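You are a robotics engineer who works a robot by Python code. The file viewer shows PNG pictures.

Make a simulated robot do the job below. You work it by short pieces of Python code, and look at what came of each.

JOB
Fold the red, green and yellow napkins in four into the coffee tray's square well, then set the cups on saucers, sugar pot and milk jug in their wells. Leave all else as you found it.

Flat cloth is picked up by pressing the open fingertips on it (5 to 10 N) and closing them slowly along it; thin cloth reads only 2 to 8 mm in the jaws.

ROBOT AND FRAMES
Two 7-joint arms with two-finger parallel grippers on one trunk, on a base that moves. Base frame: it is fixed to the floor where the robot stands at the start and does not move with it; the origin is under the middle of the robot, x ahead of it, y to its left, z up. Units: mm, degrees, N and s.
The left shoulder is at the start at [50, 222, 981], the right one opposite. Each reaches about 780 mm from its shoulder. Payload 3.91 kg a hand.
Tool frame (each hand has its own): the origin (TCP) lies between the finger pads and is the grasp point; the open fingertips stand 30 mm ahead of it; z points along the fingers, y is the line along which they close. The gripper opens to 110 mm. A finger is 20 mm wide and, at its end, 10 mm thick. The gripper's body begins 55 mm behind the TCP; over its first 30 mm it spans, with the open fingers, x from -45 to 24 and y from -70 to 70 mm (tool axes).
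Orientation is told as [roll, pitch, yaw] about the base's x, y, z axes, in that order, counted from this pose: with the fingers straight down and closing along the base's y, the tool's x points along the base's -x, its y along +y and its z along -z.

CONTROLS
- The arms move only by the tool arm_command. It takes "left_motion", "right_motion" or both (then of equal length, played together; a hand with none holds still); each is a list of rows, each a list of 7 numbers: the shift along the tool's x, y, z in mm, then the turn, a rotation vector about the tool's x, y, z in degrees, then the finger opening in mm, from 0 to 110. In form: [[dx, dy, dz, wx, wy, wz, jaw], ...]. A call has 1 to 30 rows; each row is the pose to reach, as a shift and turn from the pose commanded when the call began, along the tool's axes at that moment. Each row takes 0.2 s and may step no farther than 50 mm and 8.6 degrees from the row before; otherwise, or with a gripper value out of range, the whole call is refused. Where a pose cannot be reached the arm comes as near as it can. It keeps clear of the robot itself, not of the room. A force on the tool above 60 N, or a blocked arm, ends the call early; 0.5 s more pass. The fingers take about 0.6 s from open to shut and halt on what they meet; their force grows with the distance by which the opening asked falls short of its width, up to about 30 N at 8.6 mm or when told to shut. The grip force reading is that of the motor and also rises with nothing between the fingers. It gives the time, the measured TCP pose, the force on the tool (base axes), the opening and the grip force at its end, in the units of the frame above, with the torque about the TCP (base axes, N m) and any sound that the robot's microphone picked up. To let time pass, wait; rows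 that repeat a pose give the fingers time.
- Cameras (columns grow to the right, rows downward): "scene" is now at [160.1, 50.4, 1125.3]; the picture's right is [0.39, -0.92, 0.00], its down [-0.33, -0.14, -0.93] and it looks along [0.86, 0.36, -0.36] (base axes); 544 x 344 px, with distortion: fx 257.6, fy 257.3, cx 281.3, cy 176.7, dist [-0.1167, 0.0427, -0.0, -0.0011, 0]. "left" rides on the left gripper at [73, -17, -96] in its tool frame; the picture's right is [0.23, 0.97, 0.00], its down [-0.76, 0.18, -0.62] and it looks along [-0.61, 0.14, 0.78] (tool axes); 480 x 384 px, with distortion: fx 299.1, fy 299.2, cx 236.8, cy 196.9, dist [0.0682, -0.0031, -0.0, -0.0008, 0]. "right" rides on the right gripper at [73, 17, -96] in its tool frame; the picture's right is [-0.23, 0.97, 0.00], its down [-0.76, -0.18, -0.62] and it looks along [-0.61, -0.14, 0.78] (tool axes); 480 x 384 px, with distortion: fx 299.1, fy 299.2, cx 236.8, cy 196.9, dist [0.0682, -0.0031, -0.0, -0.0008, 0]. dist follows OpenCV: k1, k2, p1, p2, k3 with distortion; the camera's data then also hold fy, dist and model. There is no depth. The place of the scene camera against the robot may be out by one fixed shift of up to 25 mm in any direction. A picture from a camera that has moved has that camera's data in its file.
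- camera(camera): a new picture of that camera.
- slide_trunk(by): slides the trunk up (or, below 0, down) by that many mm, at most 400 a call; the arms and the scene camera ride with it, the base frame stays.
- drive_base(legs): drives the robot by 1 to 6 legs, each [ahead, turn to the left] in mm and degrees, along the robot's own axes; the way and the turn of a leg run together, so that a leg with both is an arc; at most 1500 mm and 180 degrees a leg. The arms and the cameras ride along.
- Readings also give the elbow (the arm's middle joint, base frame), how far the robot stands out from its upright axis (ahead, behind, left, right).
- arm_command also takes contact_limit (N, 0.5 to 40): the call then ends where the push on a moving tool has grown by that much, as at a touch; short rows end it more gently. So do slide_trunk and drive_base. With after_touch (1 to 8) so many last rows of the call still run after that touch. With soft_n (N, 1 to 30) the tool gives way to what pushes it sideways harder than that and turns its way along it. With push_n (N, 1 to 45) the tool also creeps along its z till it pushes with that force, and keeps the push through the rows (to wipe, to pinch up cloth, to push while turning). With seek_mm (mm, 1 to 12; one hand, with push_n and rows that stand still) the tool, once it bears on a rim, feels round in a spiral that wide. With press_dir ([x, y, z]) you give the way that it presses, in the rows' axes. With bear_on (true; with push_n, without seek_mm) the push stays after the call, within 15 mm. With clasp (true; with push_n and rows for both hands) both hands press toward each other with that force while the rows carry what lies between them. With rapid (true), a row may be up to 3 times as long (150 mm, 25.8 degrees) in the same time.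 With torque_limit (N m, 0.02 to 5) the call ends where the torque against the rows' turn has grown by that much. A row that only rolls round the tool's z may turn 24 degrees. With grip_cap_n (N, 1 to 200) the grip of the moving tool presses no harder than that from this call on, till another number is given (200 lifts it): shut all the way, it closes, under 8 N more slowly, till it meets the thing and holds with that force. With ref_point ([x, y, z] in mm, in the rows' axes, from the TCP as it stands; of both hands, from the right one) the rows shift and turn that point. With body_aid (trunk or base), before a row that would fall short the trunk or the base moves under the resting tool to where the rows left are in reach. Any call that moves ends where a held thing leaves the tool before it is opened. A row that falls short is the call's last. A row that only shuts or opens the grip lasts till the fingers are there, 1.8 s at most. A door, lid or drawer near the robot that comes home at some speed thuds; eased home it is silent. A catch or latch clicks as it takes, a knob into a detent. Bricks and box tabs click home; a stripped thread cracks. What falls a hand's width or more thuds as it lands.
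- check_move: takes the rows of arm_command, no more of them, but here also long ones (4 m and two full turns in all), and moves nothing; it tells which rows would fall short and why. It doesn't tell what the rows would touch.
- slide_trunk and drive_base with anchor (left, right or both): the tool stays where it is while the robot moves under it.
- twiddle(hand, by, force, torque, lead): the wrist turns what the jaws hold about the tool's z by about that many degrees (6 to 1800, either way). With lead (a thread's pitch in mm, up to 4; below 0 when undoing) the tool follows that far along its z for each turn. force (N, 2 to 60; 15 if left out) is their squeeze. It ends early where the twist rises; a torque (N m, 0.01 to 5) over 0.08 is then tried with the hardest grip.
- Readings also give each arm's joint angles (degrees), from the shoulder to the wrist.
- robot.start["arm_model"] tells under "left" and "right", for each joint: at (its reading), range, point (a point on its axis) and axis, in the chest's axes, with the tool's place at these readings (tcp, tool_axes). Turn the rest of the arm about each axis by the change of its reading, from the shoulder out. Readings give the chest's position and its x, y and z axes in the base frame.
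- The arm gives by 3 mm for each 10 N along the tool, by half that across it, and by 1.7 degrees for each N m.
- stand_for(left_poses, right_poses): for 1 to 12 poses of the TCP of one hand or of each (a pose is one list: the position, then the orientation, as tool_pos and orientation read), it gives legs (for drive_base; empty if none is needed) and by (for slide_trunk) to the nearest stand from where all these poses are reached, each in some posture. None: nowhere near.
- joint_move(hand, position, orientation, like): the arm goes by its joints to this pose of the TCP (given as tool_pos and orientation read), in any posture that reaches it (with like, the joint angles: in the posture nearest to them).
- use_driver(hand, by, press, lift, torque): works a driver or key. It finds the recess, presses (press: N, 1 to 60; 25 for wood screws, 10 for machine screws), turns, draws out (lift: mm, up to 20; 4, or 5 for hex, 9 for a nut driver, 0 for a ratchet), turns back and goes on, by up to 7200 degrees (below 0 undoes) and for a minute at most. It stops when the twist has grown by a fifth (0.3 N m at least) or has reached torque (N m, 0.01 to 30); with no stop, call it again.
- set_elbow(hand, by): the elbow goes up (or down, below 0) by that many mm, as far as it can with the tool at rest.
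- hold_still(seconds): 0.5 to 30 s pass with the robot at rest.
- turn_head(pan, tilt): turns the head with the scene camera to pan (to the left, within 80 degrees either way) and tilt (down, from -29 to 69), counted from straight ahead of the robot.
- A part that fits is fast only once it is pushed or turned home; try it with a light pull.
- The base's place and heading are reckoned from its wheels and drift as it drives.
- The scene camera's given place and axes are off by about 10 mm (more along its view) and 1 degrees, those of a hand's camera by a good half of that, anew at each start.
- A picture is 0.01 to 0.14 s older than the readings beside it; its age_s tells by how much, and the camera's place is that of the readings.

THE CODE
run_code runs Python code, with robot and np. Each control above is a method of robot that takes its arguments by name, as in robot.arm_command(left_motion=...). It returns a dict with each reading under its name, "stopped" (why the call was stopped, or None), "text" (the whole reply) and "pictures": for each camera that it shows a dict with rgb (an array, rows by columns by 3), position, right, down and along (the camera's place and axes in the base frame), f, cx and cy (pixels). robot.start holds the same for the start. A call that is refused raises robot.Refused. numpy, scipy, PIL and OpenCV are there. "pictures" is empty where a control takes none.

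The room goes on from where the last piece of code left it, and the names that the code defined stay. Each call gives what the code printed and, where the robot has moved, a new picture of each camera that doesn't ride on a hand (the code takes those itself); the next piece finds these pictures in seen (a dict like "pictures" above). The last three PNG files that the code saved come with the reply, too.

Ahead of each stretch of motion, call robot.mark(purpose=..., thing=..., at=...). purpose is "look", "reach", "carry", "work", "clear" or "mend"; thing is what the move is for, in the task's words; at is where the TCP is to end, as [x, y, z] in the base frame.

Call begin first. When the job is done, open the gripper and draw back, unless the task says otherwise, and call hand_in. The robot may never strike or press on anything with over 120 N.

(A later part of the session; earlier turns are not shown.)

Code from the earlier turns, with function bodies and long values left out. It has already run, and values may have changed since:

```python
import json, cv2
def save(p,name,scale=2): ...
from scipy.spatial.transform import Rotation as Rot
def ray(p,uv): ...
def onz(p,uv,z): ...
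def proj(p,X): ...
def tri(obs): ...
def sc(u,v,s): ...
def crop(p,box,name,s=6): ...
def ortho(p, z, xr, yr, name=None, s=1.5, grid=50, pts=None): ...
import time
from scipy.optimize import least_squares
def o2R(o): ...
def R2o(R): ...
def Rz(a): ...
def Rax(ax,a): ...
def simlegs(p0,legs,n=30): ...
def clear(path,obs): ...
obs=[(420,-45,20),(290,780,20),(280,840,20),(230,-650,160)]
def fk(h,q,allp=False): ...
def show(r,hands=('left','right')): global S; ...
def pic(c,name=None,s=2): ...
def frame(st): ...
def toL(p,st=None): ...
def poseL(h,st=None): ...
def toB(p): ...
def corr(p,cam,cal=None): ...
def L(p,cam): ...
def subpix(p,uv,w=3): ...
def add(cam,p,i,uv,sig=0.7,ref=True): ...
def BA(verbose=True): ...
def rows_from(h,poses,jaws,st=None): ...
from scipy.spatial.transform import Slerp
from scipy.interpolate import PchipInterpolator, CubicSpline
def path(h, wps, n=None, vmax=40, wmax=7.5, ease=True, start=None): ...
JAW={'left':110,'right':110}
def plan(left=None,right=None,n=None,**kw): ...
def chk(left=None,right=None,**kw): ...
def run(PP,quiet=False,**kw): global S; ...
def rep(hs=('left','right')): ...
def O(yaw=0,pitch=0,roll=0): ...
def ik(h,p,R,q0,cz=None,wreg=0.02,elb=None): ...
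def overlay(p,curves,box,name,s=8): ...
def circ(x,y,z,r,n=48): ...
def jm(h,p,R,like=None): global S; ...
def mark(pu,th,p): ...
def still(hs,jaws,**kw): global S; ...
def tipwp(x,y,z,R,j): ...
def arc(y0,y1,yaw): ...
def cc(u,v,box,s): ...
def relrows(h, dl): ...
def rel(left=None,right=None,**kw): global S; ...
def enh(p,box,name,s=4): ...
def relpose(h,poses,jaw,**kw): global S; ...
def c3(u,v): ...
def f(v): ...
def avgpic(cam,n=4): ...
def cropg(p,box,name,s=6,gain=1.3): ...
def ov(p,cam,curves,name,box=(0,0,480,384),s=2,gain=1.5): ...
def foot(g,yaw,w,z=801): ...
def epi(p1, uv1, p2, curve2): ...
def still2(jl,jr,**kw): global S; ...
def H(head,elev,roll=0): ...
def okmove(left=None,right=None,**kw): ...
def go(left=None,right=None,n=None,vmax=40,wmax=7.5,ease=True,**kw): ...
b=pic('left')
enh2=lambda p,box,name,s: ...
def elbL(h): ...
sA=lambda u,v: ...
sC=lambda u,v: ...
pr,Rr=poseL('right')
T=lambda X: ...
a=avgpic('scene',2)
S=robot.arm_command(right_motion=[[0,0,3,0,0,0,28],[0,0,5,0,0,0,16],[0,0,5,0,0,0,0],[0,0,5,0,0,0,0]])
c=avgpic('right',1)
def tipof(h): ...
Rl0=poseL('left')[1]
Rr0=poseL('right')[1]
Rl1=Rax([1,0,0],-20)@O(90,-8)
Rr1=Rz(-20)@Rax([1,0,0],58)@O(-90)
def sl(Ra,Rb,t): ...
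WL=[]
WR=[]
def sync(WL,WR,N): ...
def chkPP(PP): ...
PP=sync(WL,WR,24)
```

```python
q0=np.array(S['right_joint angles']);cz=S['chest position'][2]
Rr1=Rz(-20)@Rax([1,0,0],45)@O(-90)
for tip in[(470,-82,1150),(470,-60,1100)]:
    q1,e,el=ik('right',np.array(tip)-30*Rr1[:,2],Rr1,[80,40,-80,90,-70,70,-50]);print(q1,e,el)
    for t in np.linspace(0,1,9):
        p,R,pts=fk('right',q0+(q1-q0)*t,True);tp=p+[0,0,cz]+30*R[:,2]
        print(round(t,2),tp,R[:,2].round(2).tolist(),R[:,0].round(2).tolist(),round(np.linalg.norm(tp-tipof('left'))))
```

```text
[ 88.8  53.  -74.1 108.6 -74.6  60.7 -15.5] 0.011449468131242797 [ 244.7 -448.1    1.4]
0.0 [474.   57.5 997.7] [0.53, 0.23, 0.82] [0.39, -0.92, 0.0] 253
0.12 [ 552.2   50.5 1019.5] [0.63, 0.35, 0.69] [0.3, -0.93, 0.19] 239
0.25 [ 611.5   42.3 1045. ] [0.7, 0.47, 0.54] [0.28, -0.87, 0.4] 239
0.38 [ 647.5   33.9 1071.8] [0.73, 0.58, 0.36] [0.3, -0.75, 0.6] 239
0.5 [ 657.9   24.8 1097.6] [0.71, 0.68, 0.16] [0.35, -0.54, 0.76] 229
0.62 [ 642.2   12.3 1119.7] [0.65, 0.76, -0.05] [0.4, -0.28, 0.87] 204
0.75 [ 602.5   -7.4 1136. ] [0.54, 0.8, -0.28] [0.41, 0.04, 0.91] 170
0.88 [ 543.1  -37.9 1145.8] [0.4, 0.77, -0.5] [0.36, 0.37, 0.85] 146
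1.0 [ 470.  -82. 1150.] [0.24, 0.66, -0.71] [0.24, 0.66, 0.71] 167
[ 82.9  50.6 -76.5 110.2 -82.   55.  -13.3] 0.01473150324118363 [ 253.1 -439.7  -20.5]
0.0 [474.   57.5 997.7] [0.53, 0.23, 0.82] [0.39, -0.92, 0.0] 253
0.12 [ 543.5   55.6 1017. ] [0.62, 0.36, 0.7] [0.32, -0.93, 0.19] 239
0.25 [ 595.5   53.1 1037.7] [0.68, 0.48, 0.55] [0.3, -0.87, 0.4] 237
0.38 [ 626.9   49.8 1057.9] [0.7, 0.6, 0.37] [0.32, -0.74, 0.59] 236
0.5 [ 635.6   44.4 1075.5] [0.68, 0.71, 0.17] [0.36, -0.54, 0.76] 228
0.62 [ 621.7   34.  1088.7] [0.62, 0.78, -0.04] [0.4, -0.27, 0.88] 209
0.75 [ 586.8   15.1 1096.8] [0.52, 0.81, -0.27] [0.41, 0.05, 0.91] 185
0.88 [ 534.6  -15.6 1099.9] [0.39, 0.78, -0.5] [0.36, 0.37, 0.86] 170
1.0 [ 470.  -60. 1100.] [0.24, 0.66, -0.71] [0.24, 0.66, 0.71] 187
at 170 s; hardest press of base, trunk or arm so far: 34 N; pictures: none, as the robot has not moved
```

```python
mark('work','green napkin',(463,-102,1171))
tip=np.array([470,-82,1150.]);q1=ik('right',tip-30*Rr1[:,2],Rr1,[80,40,-80,90,-70,70,-50])[0]
jm('right',tip-30*Rr1[:,2],Rr1,q1)
go(left=[tipwp(482,120,1215,sl(Rl0,Rl1,.5),0),tipwp(470,166,1160,Rl1,0)],vmax=20)
time.sleep(1.5)
a=avgpic('scene',2);c=pic('right');b=pic('left')
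cropg(a,(100,30,420,290),'c1.png',4,1.7);cropg(c,(0,0,480,384),'r.png',1.5 and 2,1.5);cropg(b,(0,0,480,384),'l.png',2,1.5)
```

```text
Traceback (most recent call last):
  File "code70", line 4, in <module>
    jm('right',tip-30*Rr1[:,2],Rr1,q1)
    ~~^^^^^^^^^^^^^^^^^^^^^^^^^^^^^^^^
  File "code14", line 6, in jm
    S=robot.joint_move(hand=h,position=toB(p),orientation=[float(x) for x in R2o(Rz(hd)@R)],**kw);rep([h])
Refused: it found no way there; nothing moved
at 170 s; hardest press of base, trunk or arm so far: 34 N; pictures: scene
```

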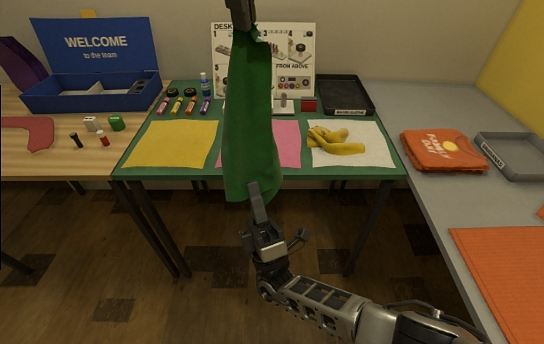

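```python
ts=np.linspace(0,1,9)[1:]
WR=[];WL=[];tl0=tipof('left')
for t in ts:
    p,R=fk('right',q0+(q1-q0)*t);WR.append((p+[0,0,cz],R,0))
    u=np.clip((t-.3)/.7,0,1);u=u*u*(3-2*u)
    WL.append(tipwp(*(tl0+(np.array([470,166,1160])-tl0)*u),sl(Rl0,Rl1,u),0))
    print(round(np.linalg.norm(WR[-1][0]+30*R[:,2]-WL[-1][0]-30*WL[-1][1][:,2])),end=' ')
PP=sync(WL,WR,26);chkPP(PP)
```

```text
239 239 237 224 205 195 208 248 every row is in reach
at 170 s; hardest press of base, trunk or arm so far: 34 N; pictures: scene
```

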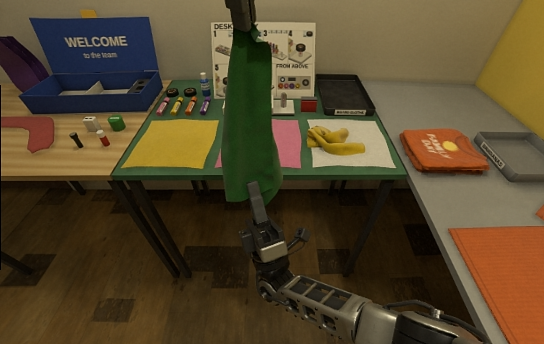

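```python
run(PP)
time.sleep(1.5)
a=avgpic('scene',2);c=pic('right');b=pic('left')
cropg(a,(100,30,420,290),'c1.png',4,1.7);cropg(c,(0,0,480,384),'r.png',2,1.5);cropg(b,(0,0,480,384),'l.png',2,1.5)
```

```text
t 176.0 stopped: None chestz 1232.1 ["left joints allow a turn about the tool's z of: [310.0, -30.0]", "right joints allow a turn about the tool's z of: [190.0, -150.0]", 'hardest press of base, trunk or arm so far: 34 N', 'stops so far: 1']
  left [ 466.4  175.3 1188.2] [-8.1 20.1 89.7] F [ 0.7 -2.9  0.6] w 1.7 g 13.0 q [114  51 -97  99 114 -79 140]
  right [ 461.7 -101.8 1171.1] [  -0.4   45.4 -110.1] F [1.9 5.8 0.2] w 1.7 g 29.2 q [ 88  53 -74 109 -74  60 -16]
at 178 s; hardest press of base, trunk or arm so far: 34 N; pictures: scene, c1.png, r.png, l.png
```

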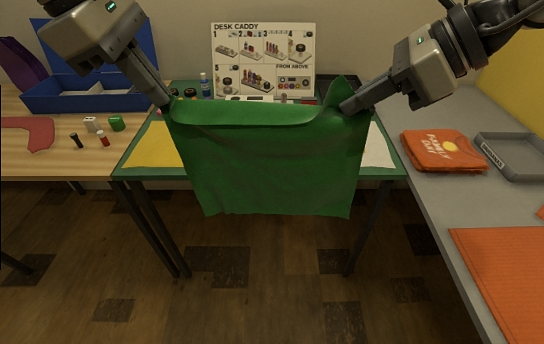

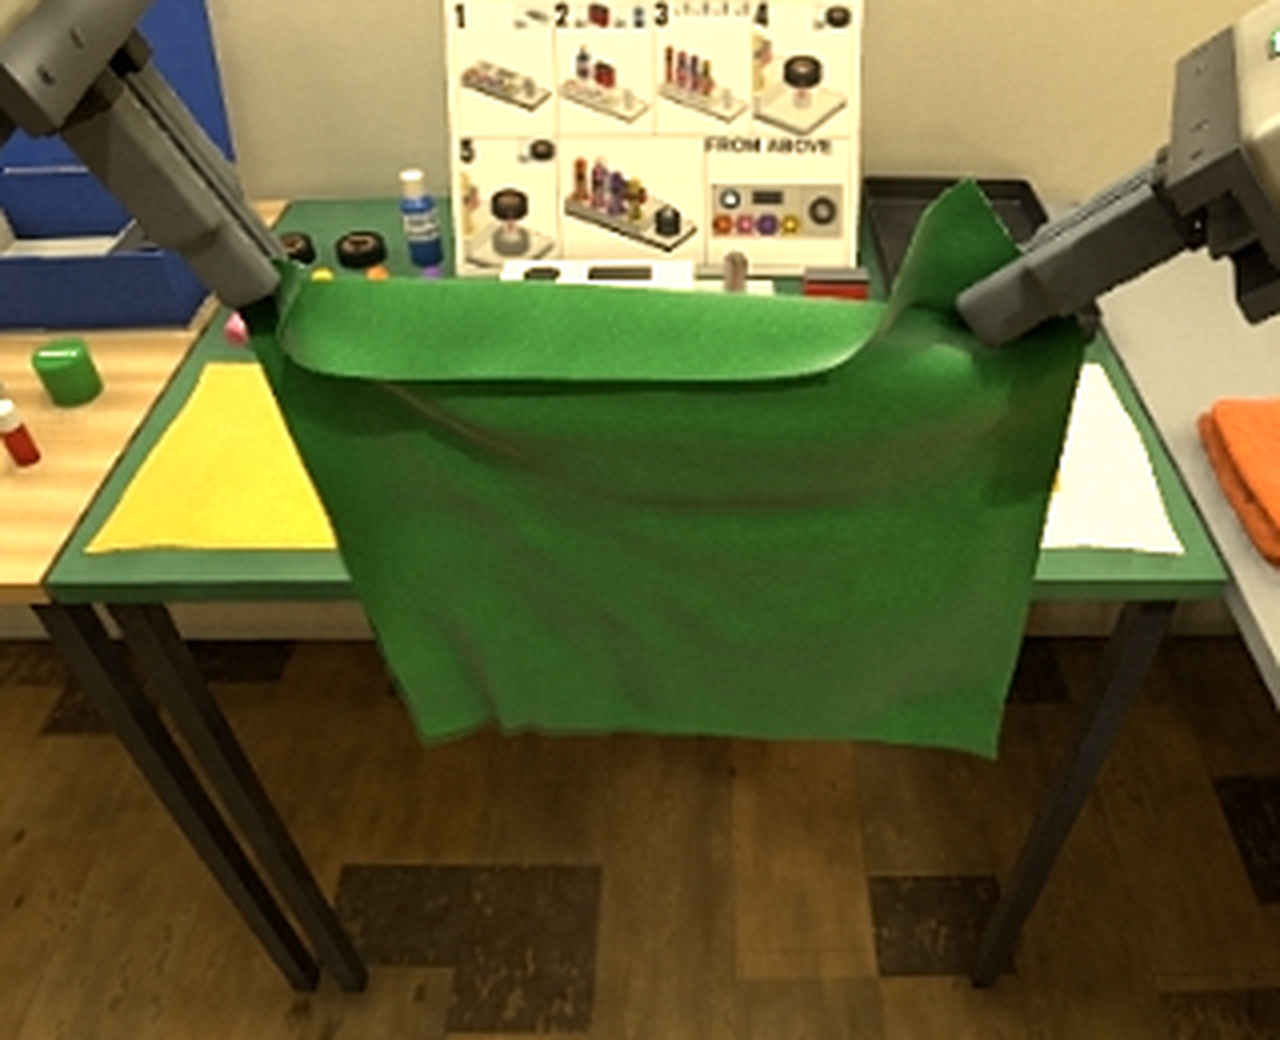

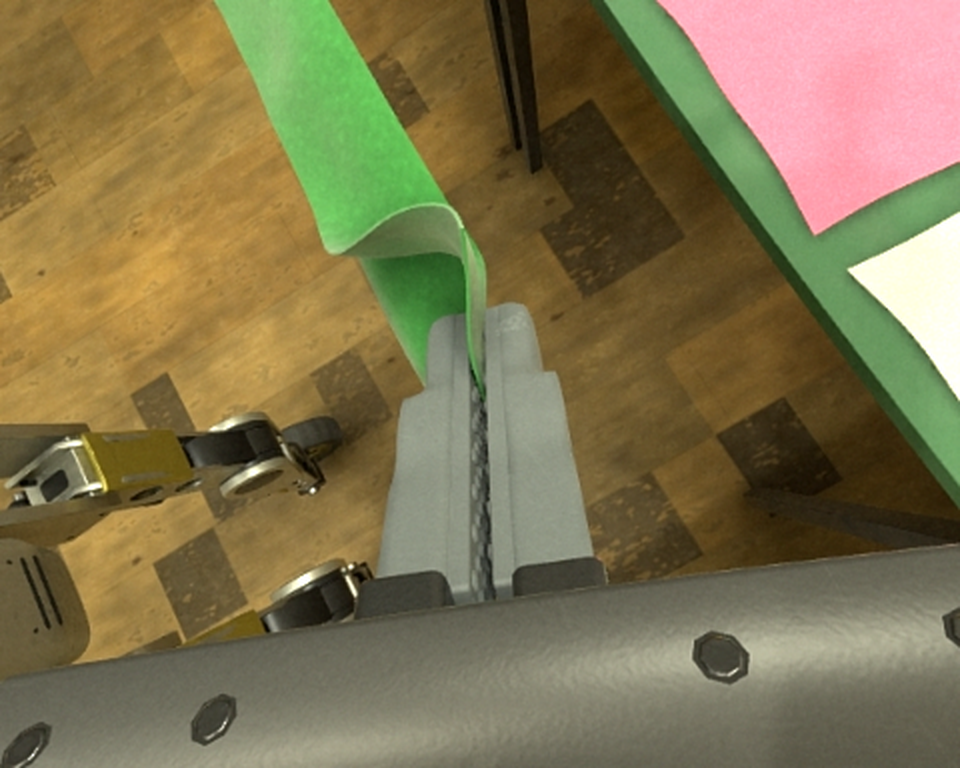

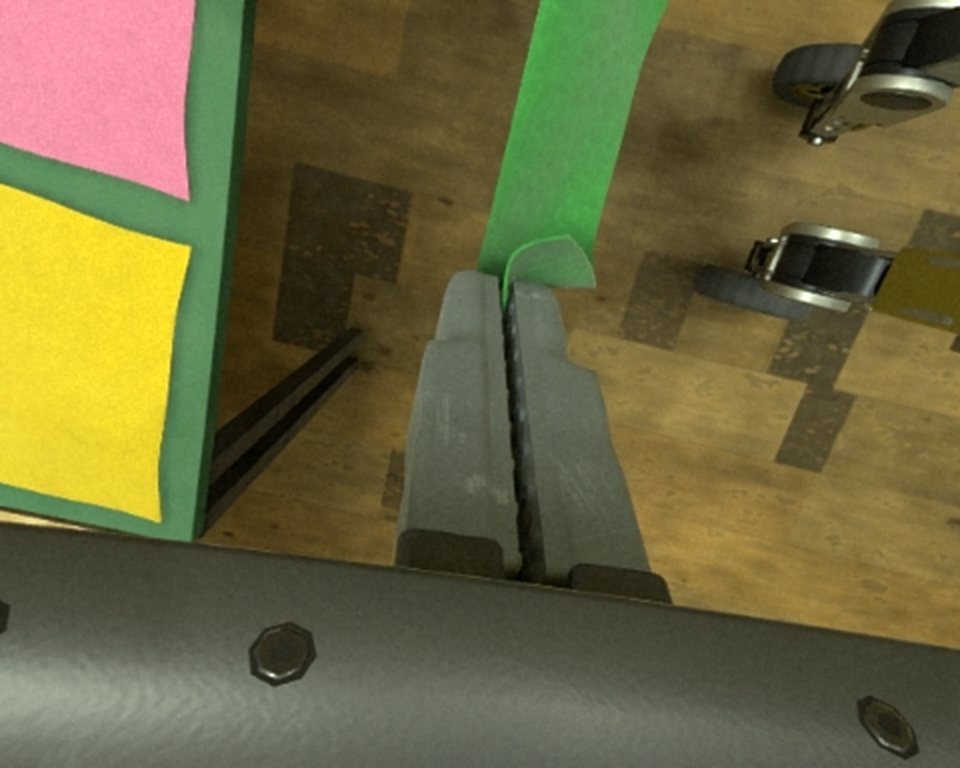

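```python
def solve_legs(target,form,x0):
    p0=S['robot x, y, heading']
    def f(v):
        e=simlegs(p0,form(v))[-1];return [e[0]-target[0],e[1]-target[1],(e[2]-target[2])*10]
    v=least_squares(f,x0).x;legs=[[round(float(x),1) for x in l] for l in form(v)]
    print(legs,clear(simlegs(p0,legs),obs));return legs
print(S['robot x, y, heading'])
legs=solve_legs((5,484,9.1),lambda v:[(v[0],0),(-160,v[1]),(v[2],0)],[-150,-90,200])
robot.mark(purpose="carry", thing="green napkin", at=[470,600,1180])
go(left=[tipwp(470,162,1160,Rl1,0)],n=1,quiet=True)
S=robot.drive_base(legs=legs);rep();print(S['robot x, y, heading'])
a=avgpic('scene',2);save(a,'s.png',2.5);ortho(L(a,'scene'),800,(200,850),(-600,400),'o1.png',1.3,50)
```

```text
[-137.8, 723.0, 98.3]
[[-157.2, 0.0], [-160.0, -89.2], [208.2, 0.0]] [298.9  43.2  50.9 646.8]
t 185.7 stopped: None chestz 1232.1 ['hardest press of base, trunk or arm so far: 34 N', 'stops so far: 1']
  left [ 465.3  173.4 1188. ] [-7.9 19.8 90.2] F [ 0.4 -1.   1.1] w 1.7 g 12.8 q [114  50 -97  99 114 -79 140]
  right [ 462.4 -102.2 1171. ] [   0.1   45.1 -109.8] F [ 0.1  3.9 -1.6] w 1.7 g 29.4 q [ 89  53 -74 109 -75  60 -16]
[-1.7, 488.7, 10.5]
at 187 s; hardest press of base, trunk or arm so far: 34 N; pictures: scene, s.png, o1.png
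```

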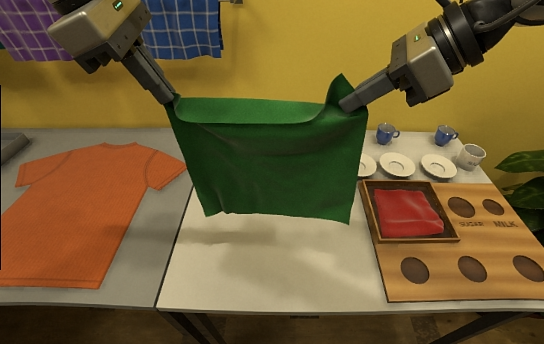

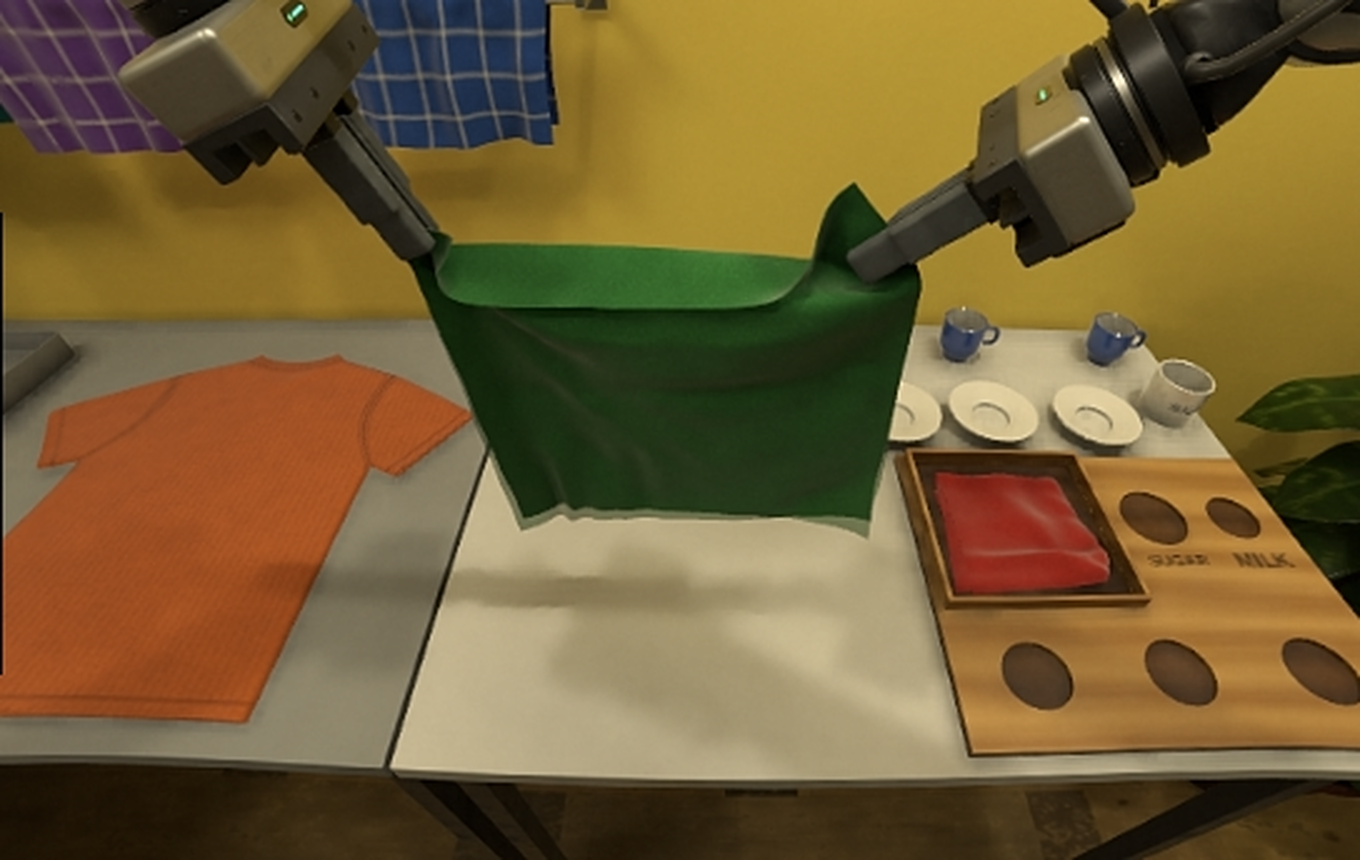

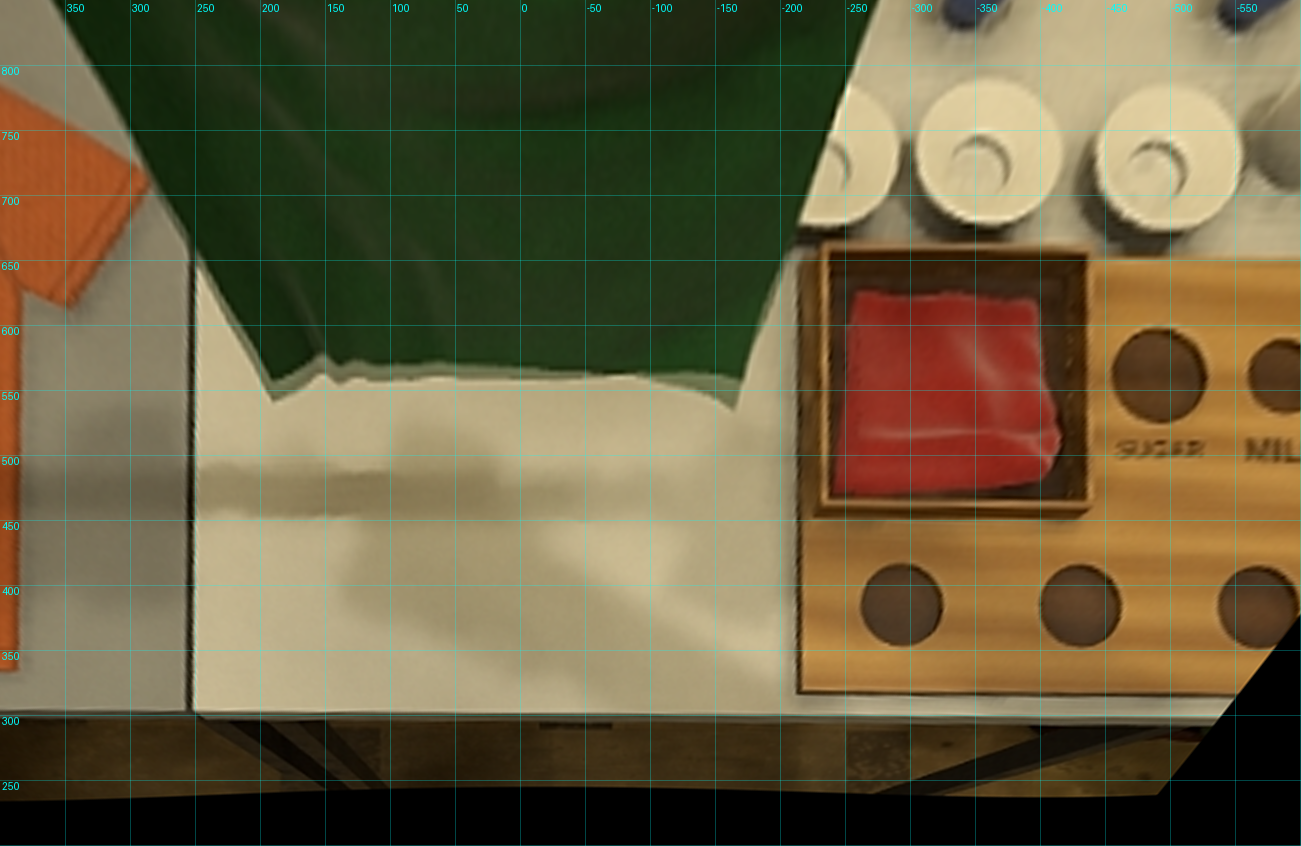

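```python
mark('carry','green napkin',(365,162,860))
def W(y,R,dz=0): return [tipwp(560,y,1140+dz,Rax([0,1,0],-3)@R,0),tipwp(622,y,1098+dz,Rax([0,1,0],-8)@R,0),tipwp(608,y,1058+dz,Rax([0,1,0],-10)@R,0),tipwp(500,y,945+dz,Rax([0,1,0],-18)@R,0),tipwp(400,y,852+dz,Rax([0,1,0],-28)@R,0),tipwp(362,y,824+dz,Rax([0,1,0],-32)@R,0)]
WL=W(162,Rl1,3);WR=W(-82,Rr1)
# same timing for both hands
def syncgo(WL,WR,N,**kw):
    seg=np.array([np.linalg.norm(b_[0]-a_[0]) for a_,b_ in zip([(poseL('left')[0],)]+WL[:-1],WL)]);t=np.r_[0,np.cumsum(seg)]/seg.sum()
    out={}
    for h,W_ in(('left',WL),('right',WR)):
        p0,R0_=poseL(h)
        f=PchipInterpolator(t,np.array([p0]+[w[0] for w in W_]),axis=0);s_=Slerp(t,Rot.from_matrix([R0_]+[w[1] for w in W_]))
        w=np.ones(N);w[0]=w[-1]=.4;w[1]=w[-2]=.8;u=np.minimum(np.cumsum(w)/w.sum(),t[-1])
        out[h]=([(f(x),s_(x).as_matrix()) for x in u],[float(np.interp(x,t,[JAW[h]]+[w[2] for w in W_])) for x in u])
    if chkPP(out): return run(out,**kw)
syncgo(WL,WR,28)
a=avgpic('scene',2);c=pic('right');b=pic('left')
cropg(a,(100,130,420,330),'c1.png',4,1.4);cropg(c,(0,0,480,384),'r.png',2,1.2);cropg(b,(0,0,480,384),'l.png',2,1.3)
```

```text
every row is in reach
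t 193.4 stopped: None chestz 1232.0 ["left joints allow a turn about the tool's z of: [360.0, -90.0]", "right joints allow a turn about the tool's z of: [230.0, -150.0]", 'hardest press of base, trunk or arm so far: 34 N', 'stops so far: 1']
  left [344.1 172.  848.6] [-41.6  16.7  79.1] F [-0.4 -0.7  0.7] w 1.7 g 13.0 q [ 16  62 -68 125  -1 -42 172]
  right [ 344.1 -101.8  838.4] [ 46.7  46.9 -75.9] F [-0.9  3.4  0. ] w 1.7 g 29.5 q [  -2   48  -48  113 -161   13  -23]
at 193 s; hardest press of base, trunk or arm so far: 34 N; pictures: scene, c1.png, r.png, l.png
```

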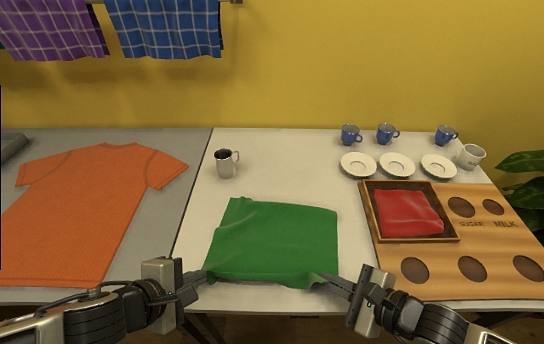

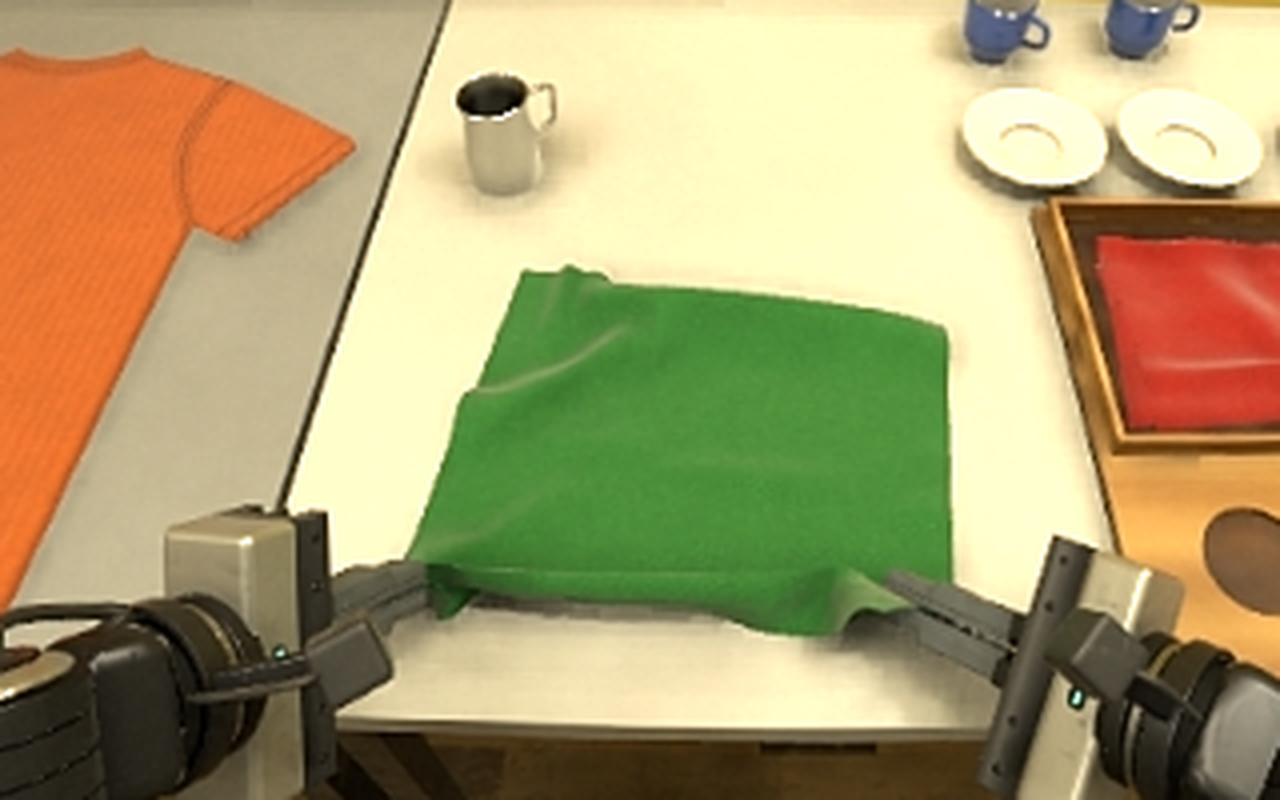

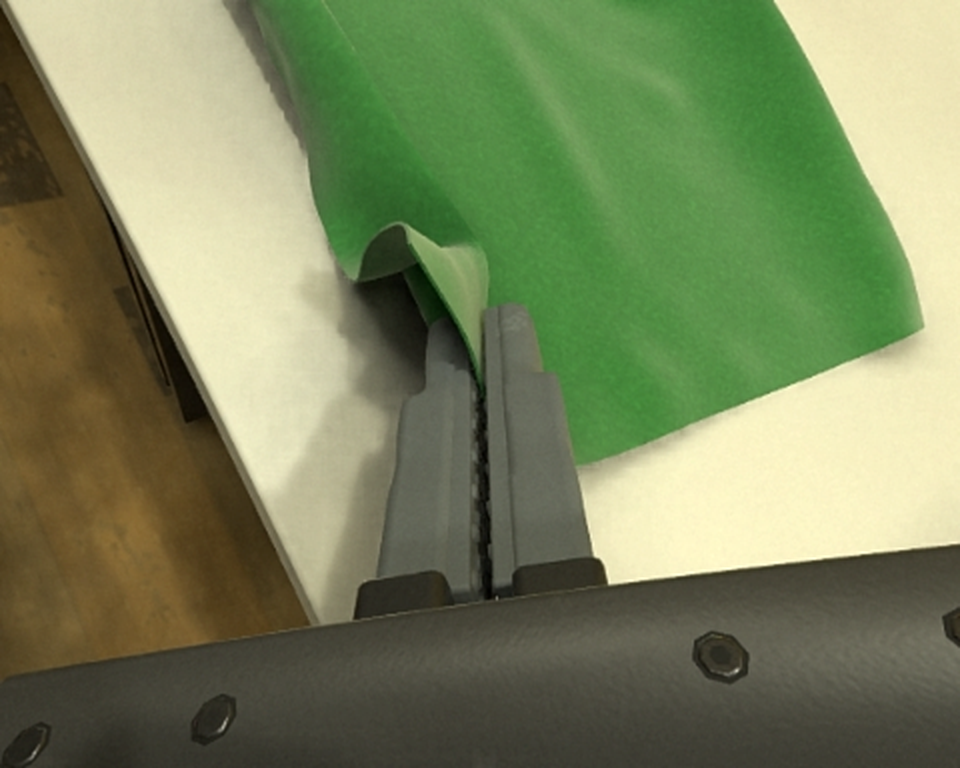

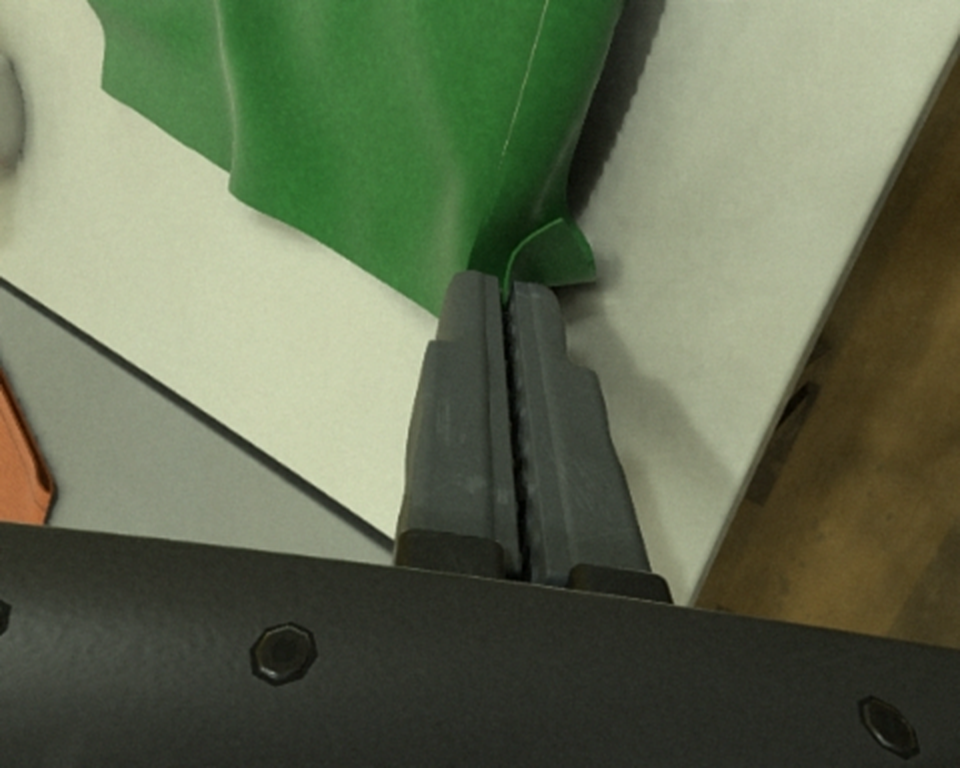

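```python
pl,Rl=poseL('left');pr,Rr=poseL('right')
d1=np.array([14,0,-7.])
go(left=[(pl+d1,Rl,0)],right=[(pr+d1,Rr,0)],n=3,quiet=True)
mark('clear','green napkin',(380,260,930))
go(left=[(pl+d1+[0,0,2],Rl,18)],right=[(pr+d1+[0,0,2],Rr,18)],n=1,hold=1,quiet=True)
WL=[(pl+d1-35*Rl[:,2]+[0,8,0],Rl,24),(pl+[35,65,90],Rax([0,1,0],-15)@Rax([1,0,0],-15)@O(70),40)]
WR=[(pr+d1-35*Rr[:,2]+[0,-12,0],Rr,24),(pr+[45,-70,110],Rr,40)]
go(left=WL,right=WR,vmax=30)
a=avgpic('scene',3);ortho(L(a,'scene'),801,(280,720),(-230,260),'o1.png',2.4,50);cropg(a,(180,170,380,320),'c1.png',6,1.3)
```

```text
t 197.2 stopped: None chestz 1232.7 ["left joints allow a turn about the tool's z of: [290.0, -90.0]", "right joints allow a turn about the tool's z of: [260.0, -180.0]", 'hardest press of base, trunk or arm so far: 34 N', 'stops so far: 1']
  left [378.5 237.6 939.2] [-19.7   8.5  66.4] F [-0.1  0.5  1.3] w 38.9 g 0.0 q [ 36  69 -54 124  66 -65 118]
  right [ 389.4 -171.5  949.6] [ 46.6  46.6 -76. ] F [-1.   2.5  0.1] w 40.9 g 0.1 q [   7   68  -41  124 -126   16  -36]
at 197 s; hardest press of base, trunk or arm so far: 34 N; pictures: scene, o1.png, c1.png
```

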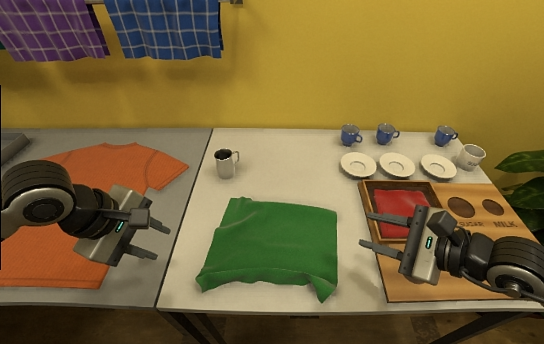

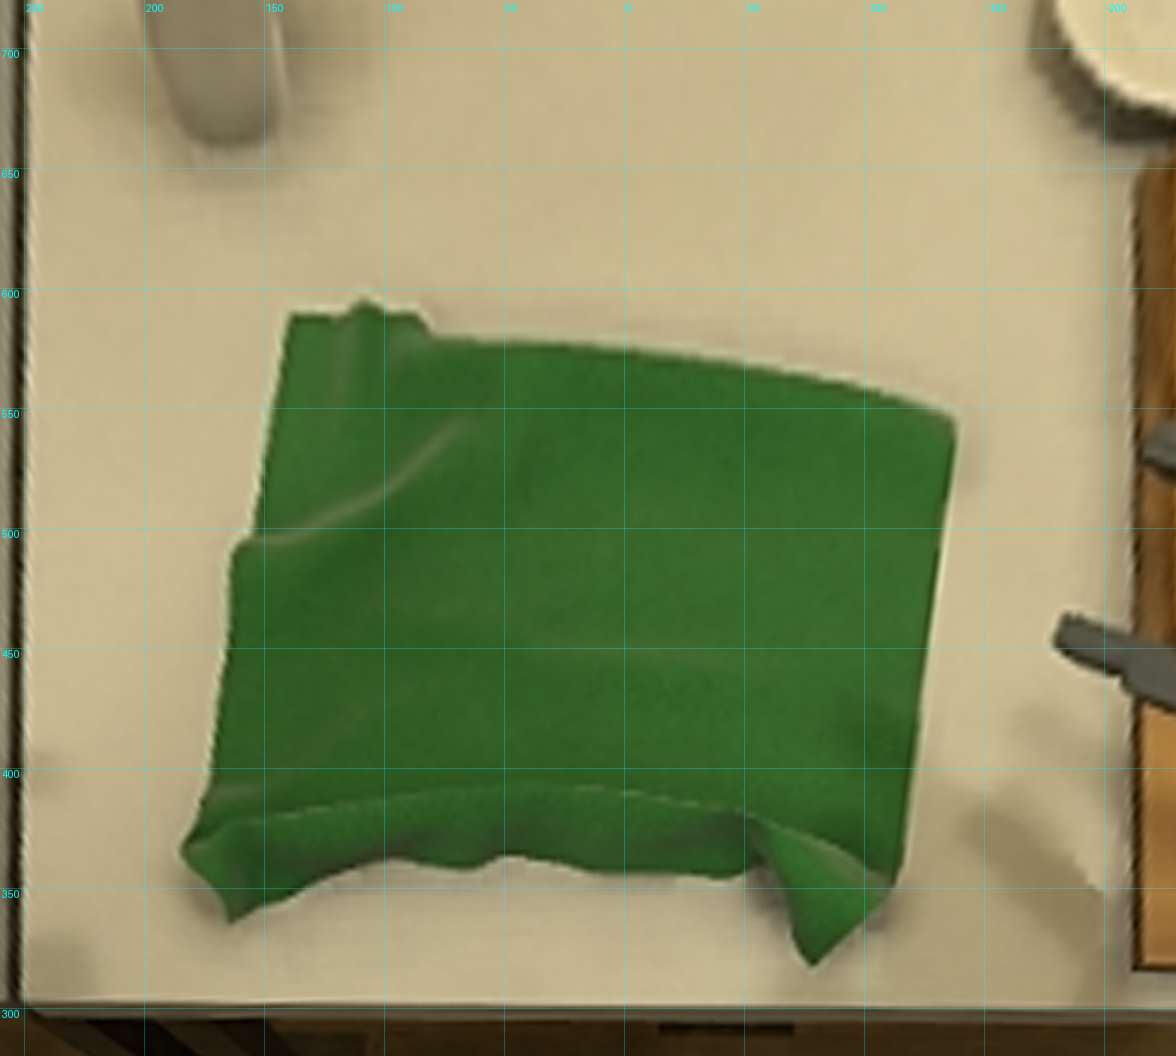

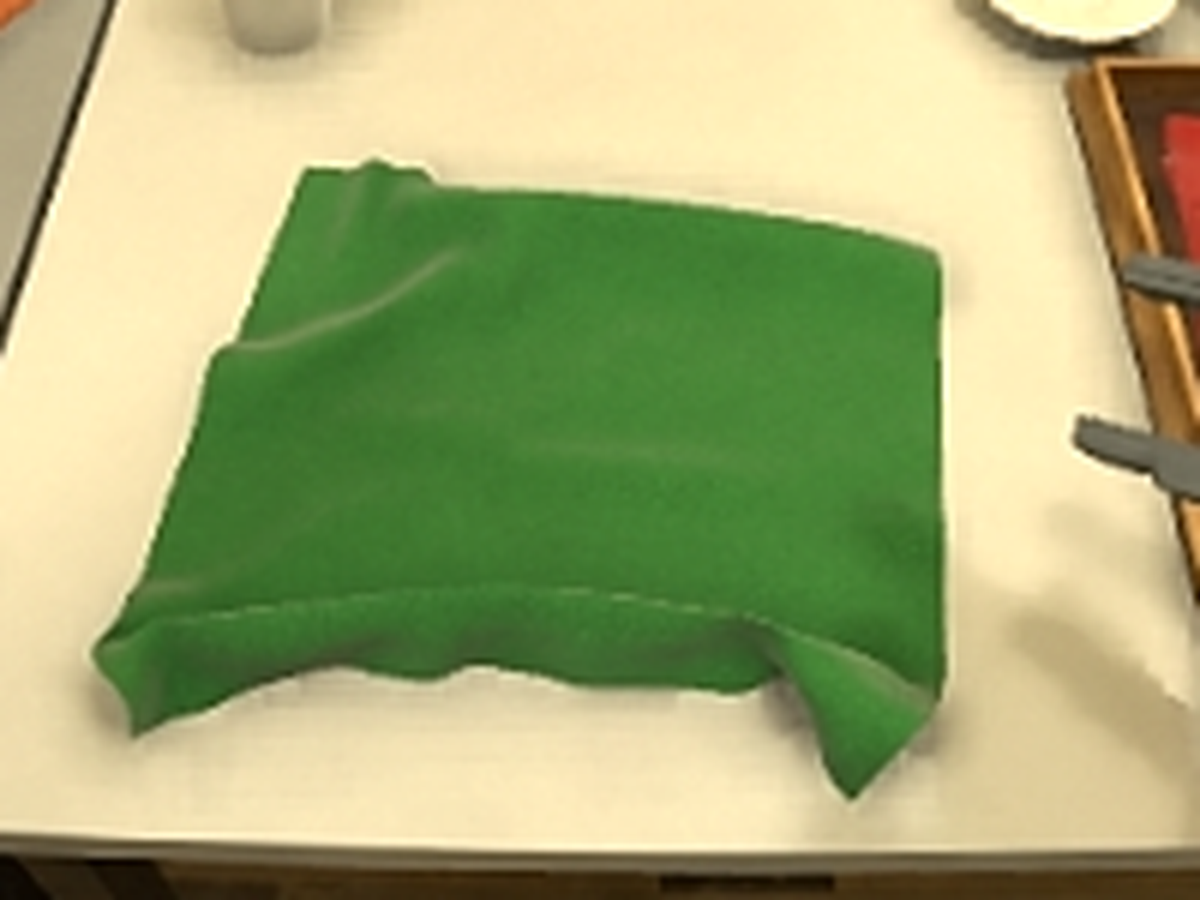

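```python
gL=np.array([463,143.]);gR=np.array([453,-104.])
mark('reach','green napkin',(*gR,831))
qr=ik('right',np.array((*gR,1030)),O(84),[95,25,-95,90,95,-85,-25])[0];print(qr)
jm('right',(*gR,1030),O(84),qr)
go(left=[((430,185,1000),O(-15),38),((*gL,1030),O(-96),34)],right=[((*gR,1030),O(84),34)],wmax=7.5)
S=robot.slide_trunk(by=-120);rep()
b=avgpic('left',2);c=avgpic('right',2);a=avgpic('scene',2)
ov(b,'left',foot(gL,-96,34),'l.png',gain=1.3);ov(c,'right',foot(gR,84,34),'r.png',gain=1.2)
```

```text
[ 95.2  30.4 -99.2  96.4  93.8 -83.  -18.5]
t 202.6 stopped: None chestz 1232.0 ['hardest press of base, trunk or arm so far: 34 N', 'stops so far: 1']
  right [ 452.9 -103.9 1030.2] [ 0.  -0.3 84.1] F [ 1.   2.2 -1.9] w 40.9 g 0.2 q [ 93  31 -96  96  92 -85 -19]
t 208.2 stopped: None chestz 1232.1 ["left joints allow a turn about the tool's z of: [130.0, -210.0]", "right joints allow a turn about the tool's z of: [190.0, -150.0]", 'hardest press of base, trunk or arm so far: 34 N', 'stops so far: 1']
  left [ 463.4  142.8 1029.4] [ -0.1   0.2 -96. ] F [-2.2  0.   1.2] w 35.8 g 0.0 q [  74   34  -71   96   78 -102  -38]
  right [ 453.  -103.6 1029.3] [-0.1  0.3 84.2] F [ 0.8  1.5 -1.6] w 34.7 g 0.0 q [ 93  30 -96  96  92 -85 -18]
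t 210.3 stopped: None chestz 1112.6 ['hardest press of base, trunk or arm so far: 34 N', 'stops so far: 1']
  left [463.5 142.9 910.4] [ -0.1   0.2 -95.9] F [-1.2 -0.4  1.8] w 35.8 g 0.1 q [  74   34  -71   96   78 -101  -37]
  right [ 453.3 -103.8  910.5] [-0.1  0.2 84.2] F [ 2.1  0.7 -0.3] w 34.7 g 0.1 q [ 93  30 -96  96  92 -85 -18]
at 210 s; hardest press of base, trunk or arm so far: 34 N; pictures: scene, l.png, r.png
```

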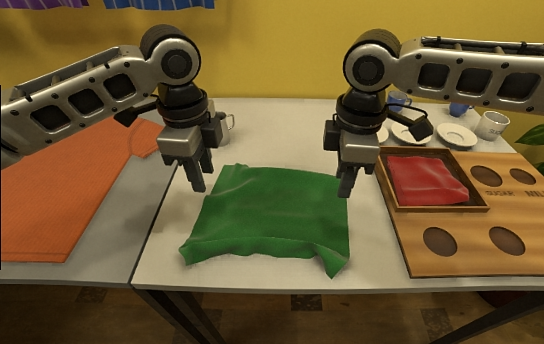

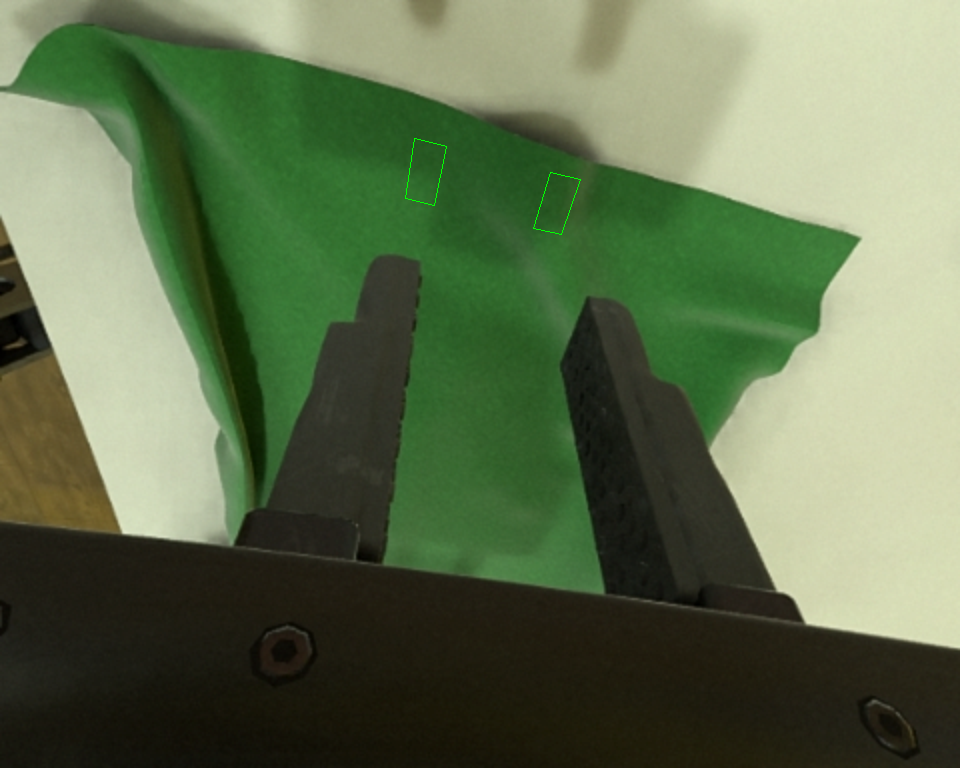

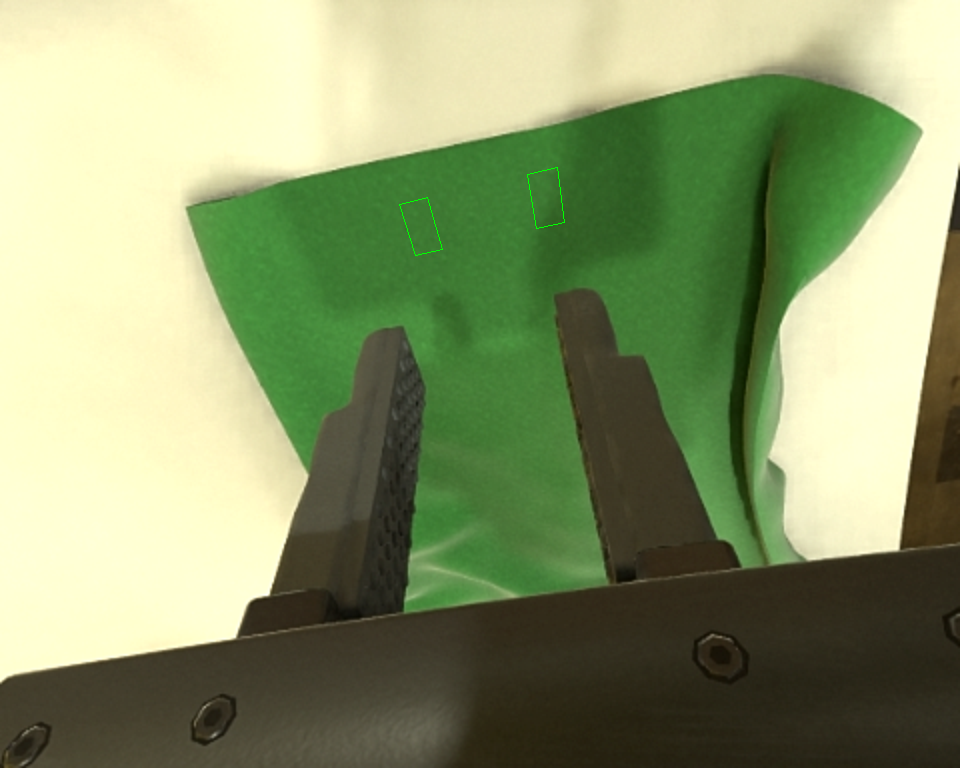

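```python
def gmask(p,hue):
    hsv=cv2.cvtColor(cv2.GaussianBlur(p['rgb'],(0,0),.6),cv2.COLOR_RGB2HSV)
    return ((hsv[...,0]>hue[0])&(hsv[...,0]<hue[1])&(hsv[...,1]>hue[2])).astype('u1')
aL=L(a,'scene');bL=L(b,'left');cL=L(c,'right')
cropg(a,(170,150,360,290),'c1.png',7,1.4)
eL=[sc(*u,2) for u in[(860,238),(790,216),(700,189),(640,171),(595,161),(540,138),(480,118),(430,97),(340,72),(260,54),(180,45),(120,33),(80,23),(50,33),(28,60),(10,88)]]
eR=[sc(*u,2) for u in[(187,207),(250,193),(290,180),(400,157),(540,127),(650,99),(730,80),(770,73),(820,81),(870,97),(923,130)]]
print(onz(bL,eL,801));print(onz(cL,eR,801))
```

```text
[[588.8 140.9 801. ]
 [562.5 145.7 801. ]
 [530.1 151.  801. ]
 [509.2 154.3 801. ]
 [494.2 155.6 801. ]
 [475.7 160.2 801. ]
 [456.6 163.5 801. ]
 [441.2 167.2 801. ]
 [415.  170.  801. ]
 [392.9 171.3 801. ]
 [371.4 170.1 801. ]
 [356.  170.4 801. ]
 [346.2 171.1 801. ]
 [337.6 167.4 801. ]
 [329.6 159.7 801. ]
 [322.2 151.5 801. ]]
[[ 546.4 -137.4  801. ]
 [ 524.1 -135.1  801. ]
 [ 509.4 -134.8  801. ]
 [ 472.3 -130.1  801. ]
 [ 427.3 -124.1  801. ]
 [ 393.8 -120.6  801. ]
 [ 371.  -117.6  801. ]
 [ 360.  -115.4  801. ]
 [ 346.3 -108.1  801. ]
 [ 332.5  -98.4  801. ]
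 [ 316.9  -82.8  801. ]]
at 210 s; hardest press of base, trunk or arm so far: 34 N; pictures: c1.png
```

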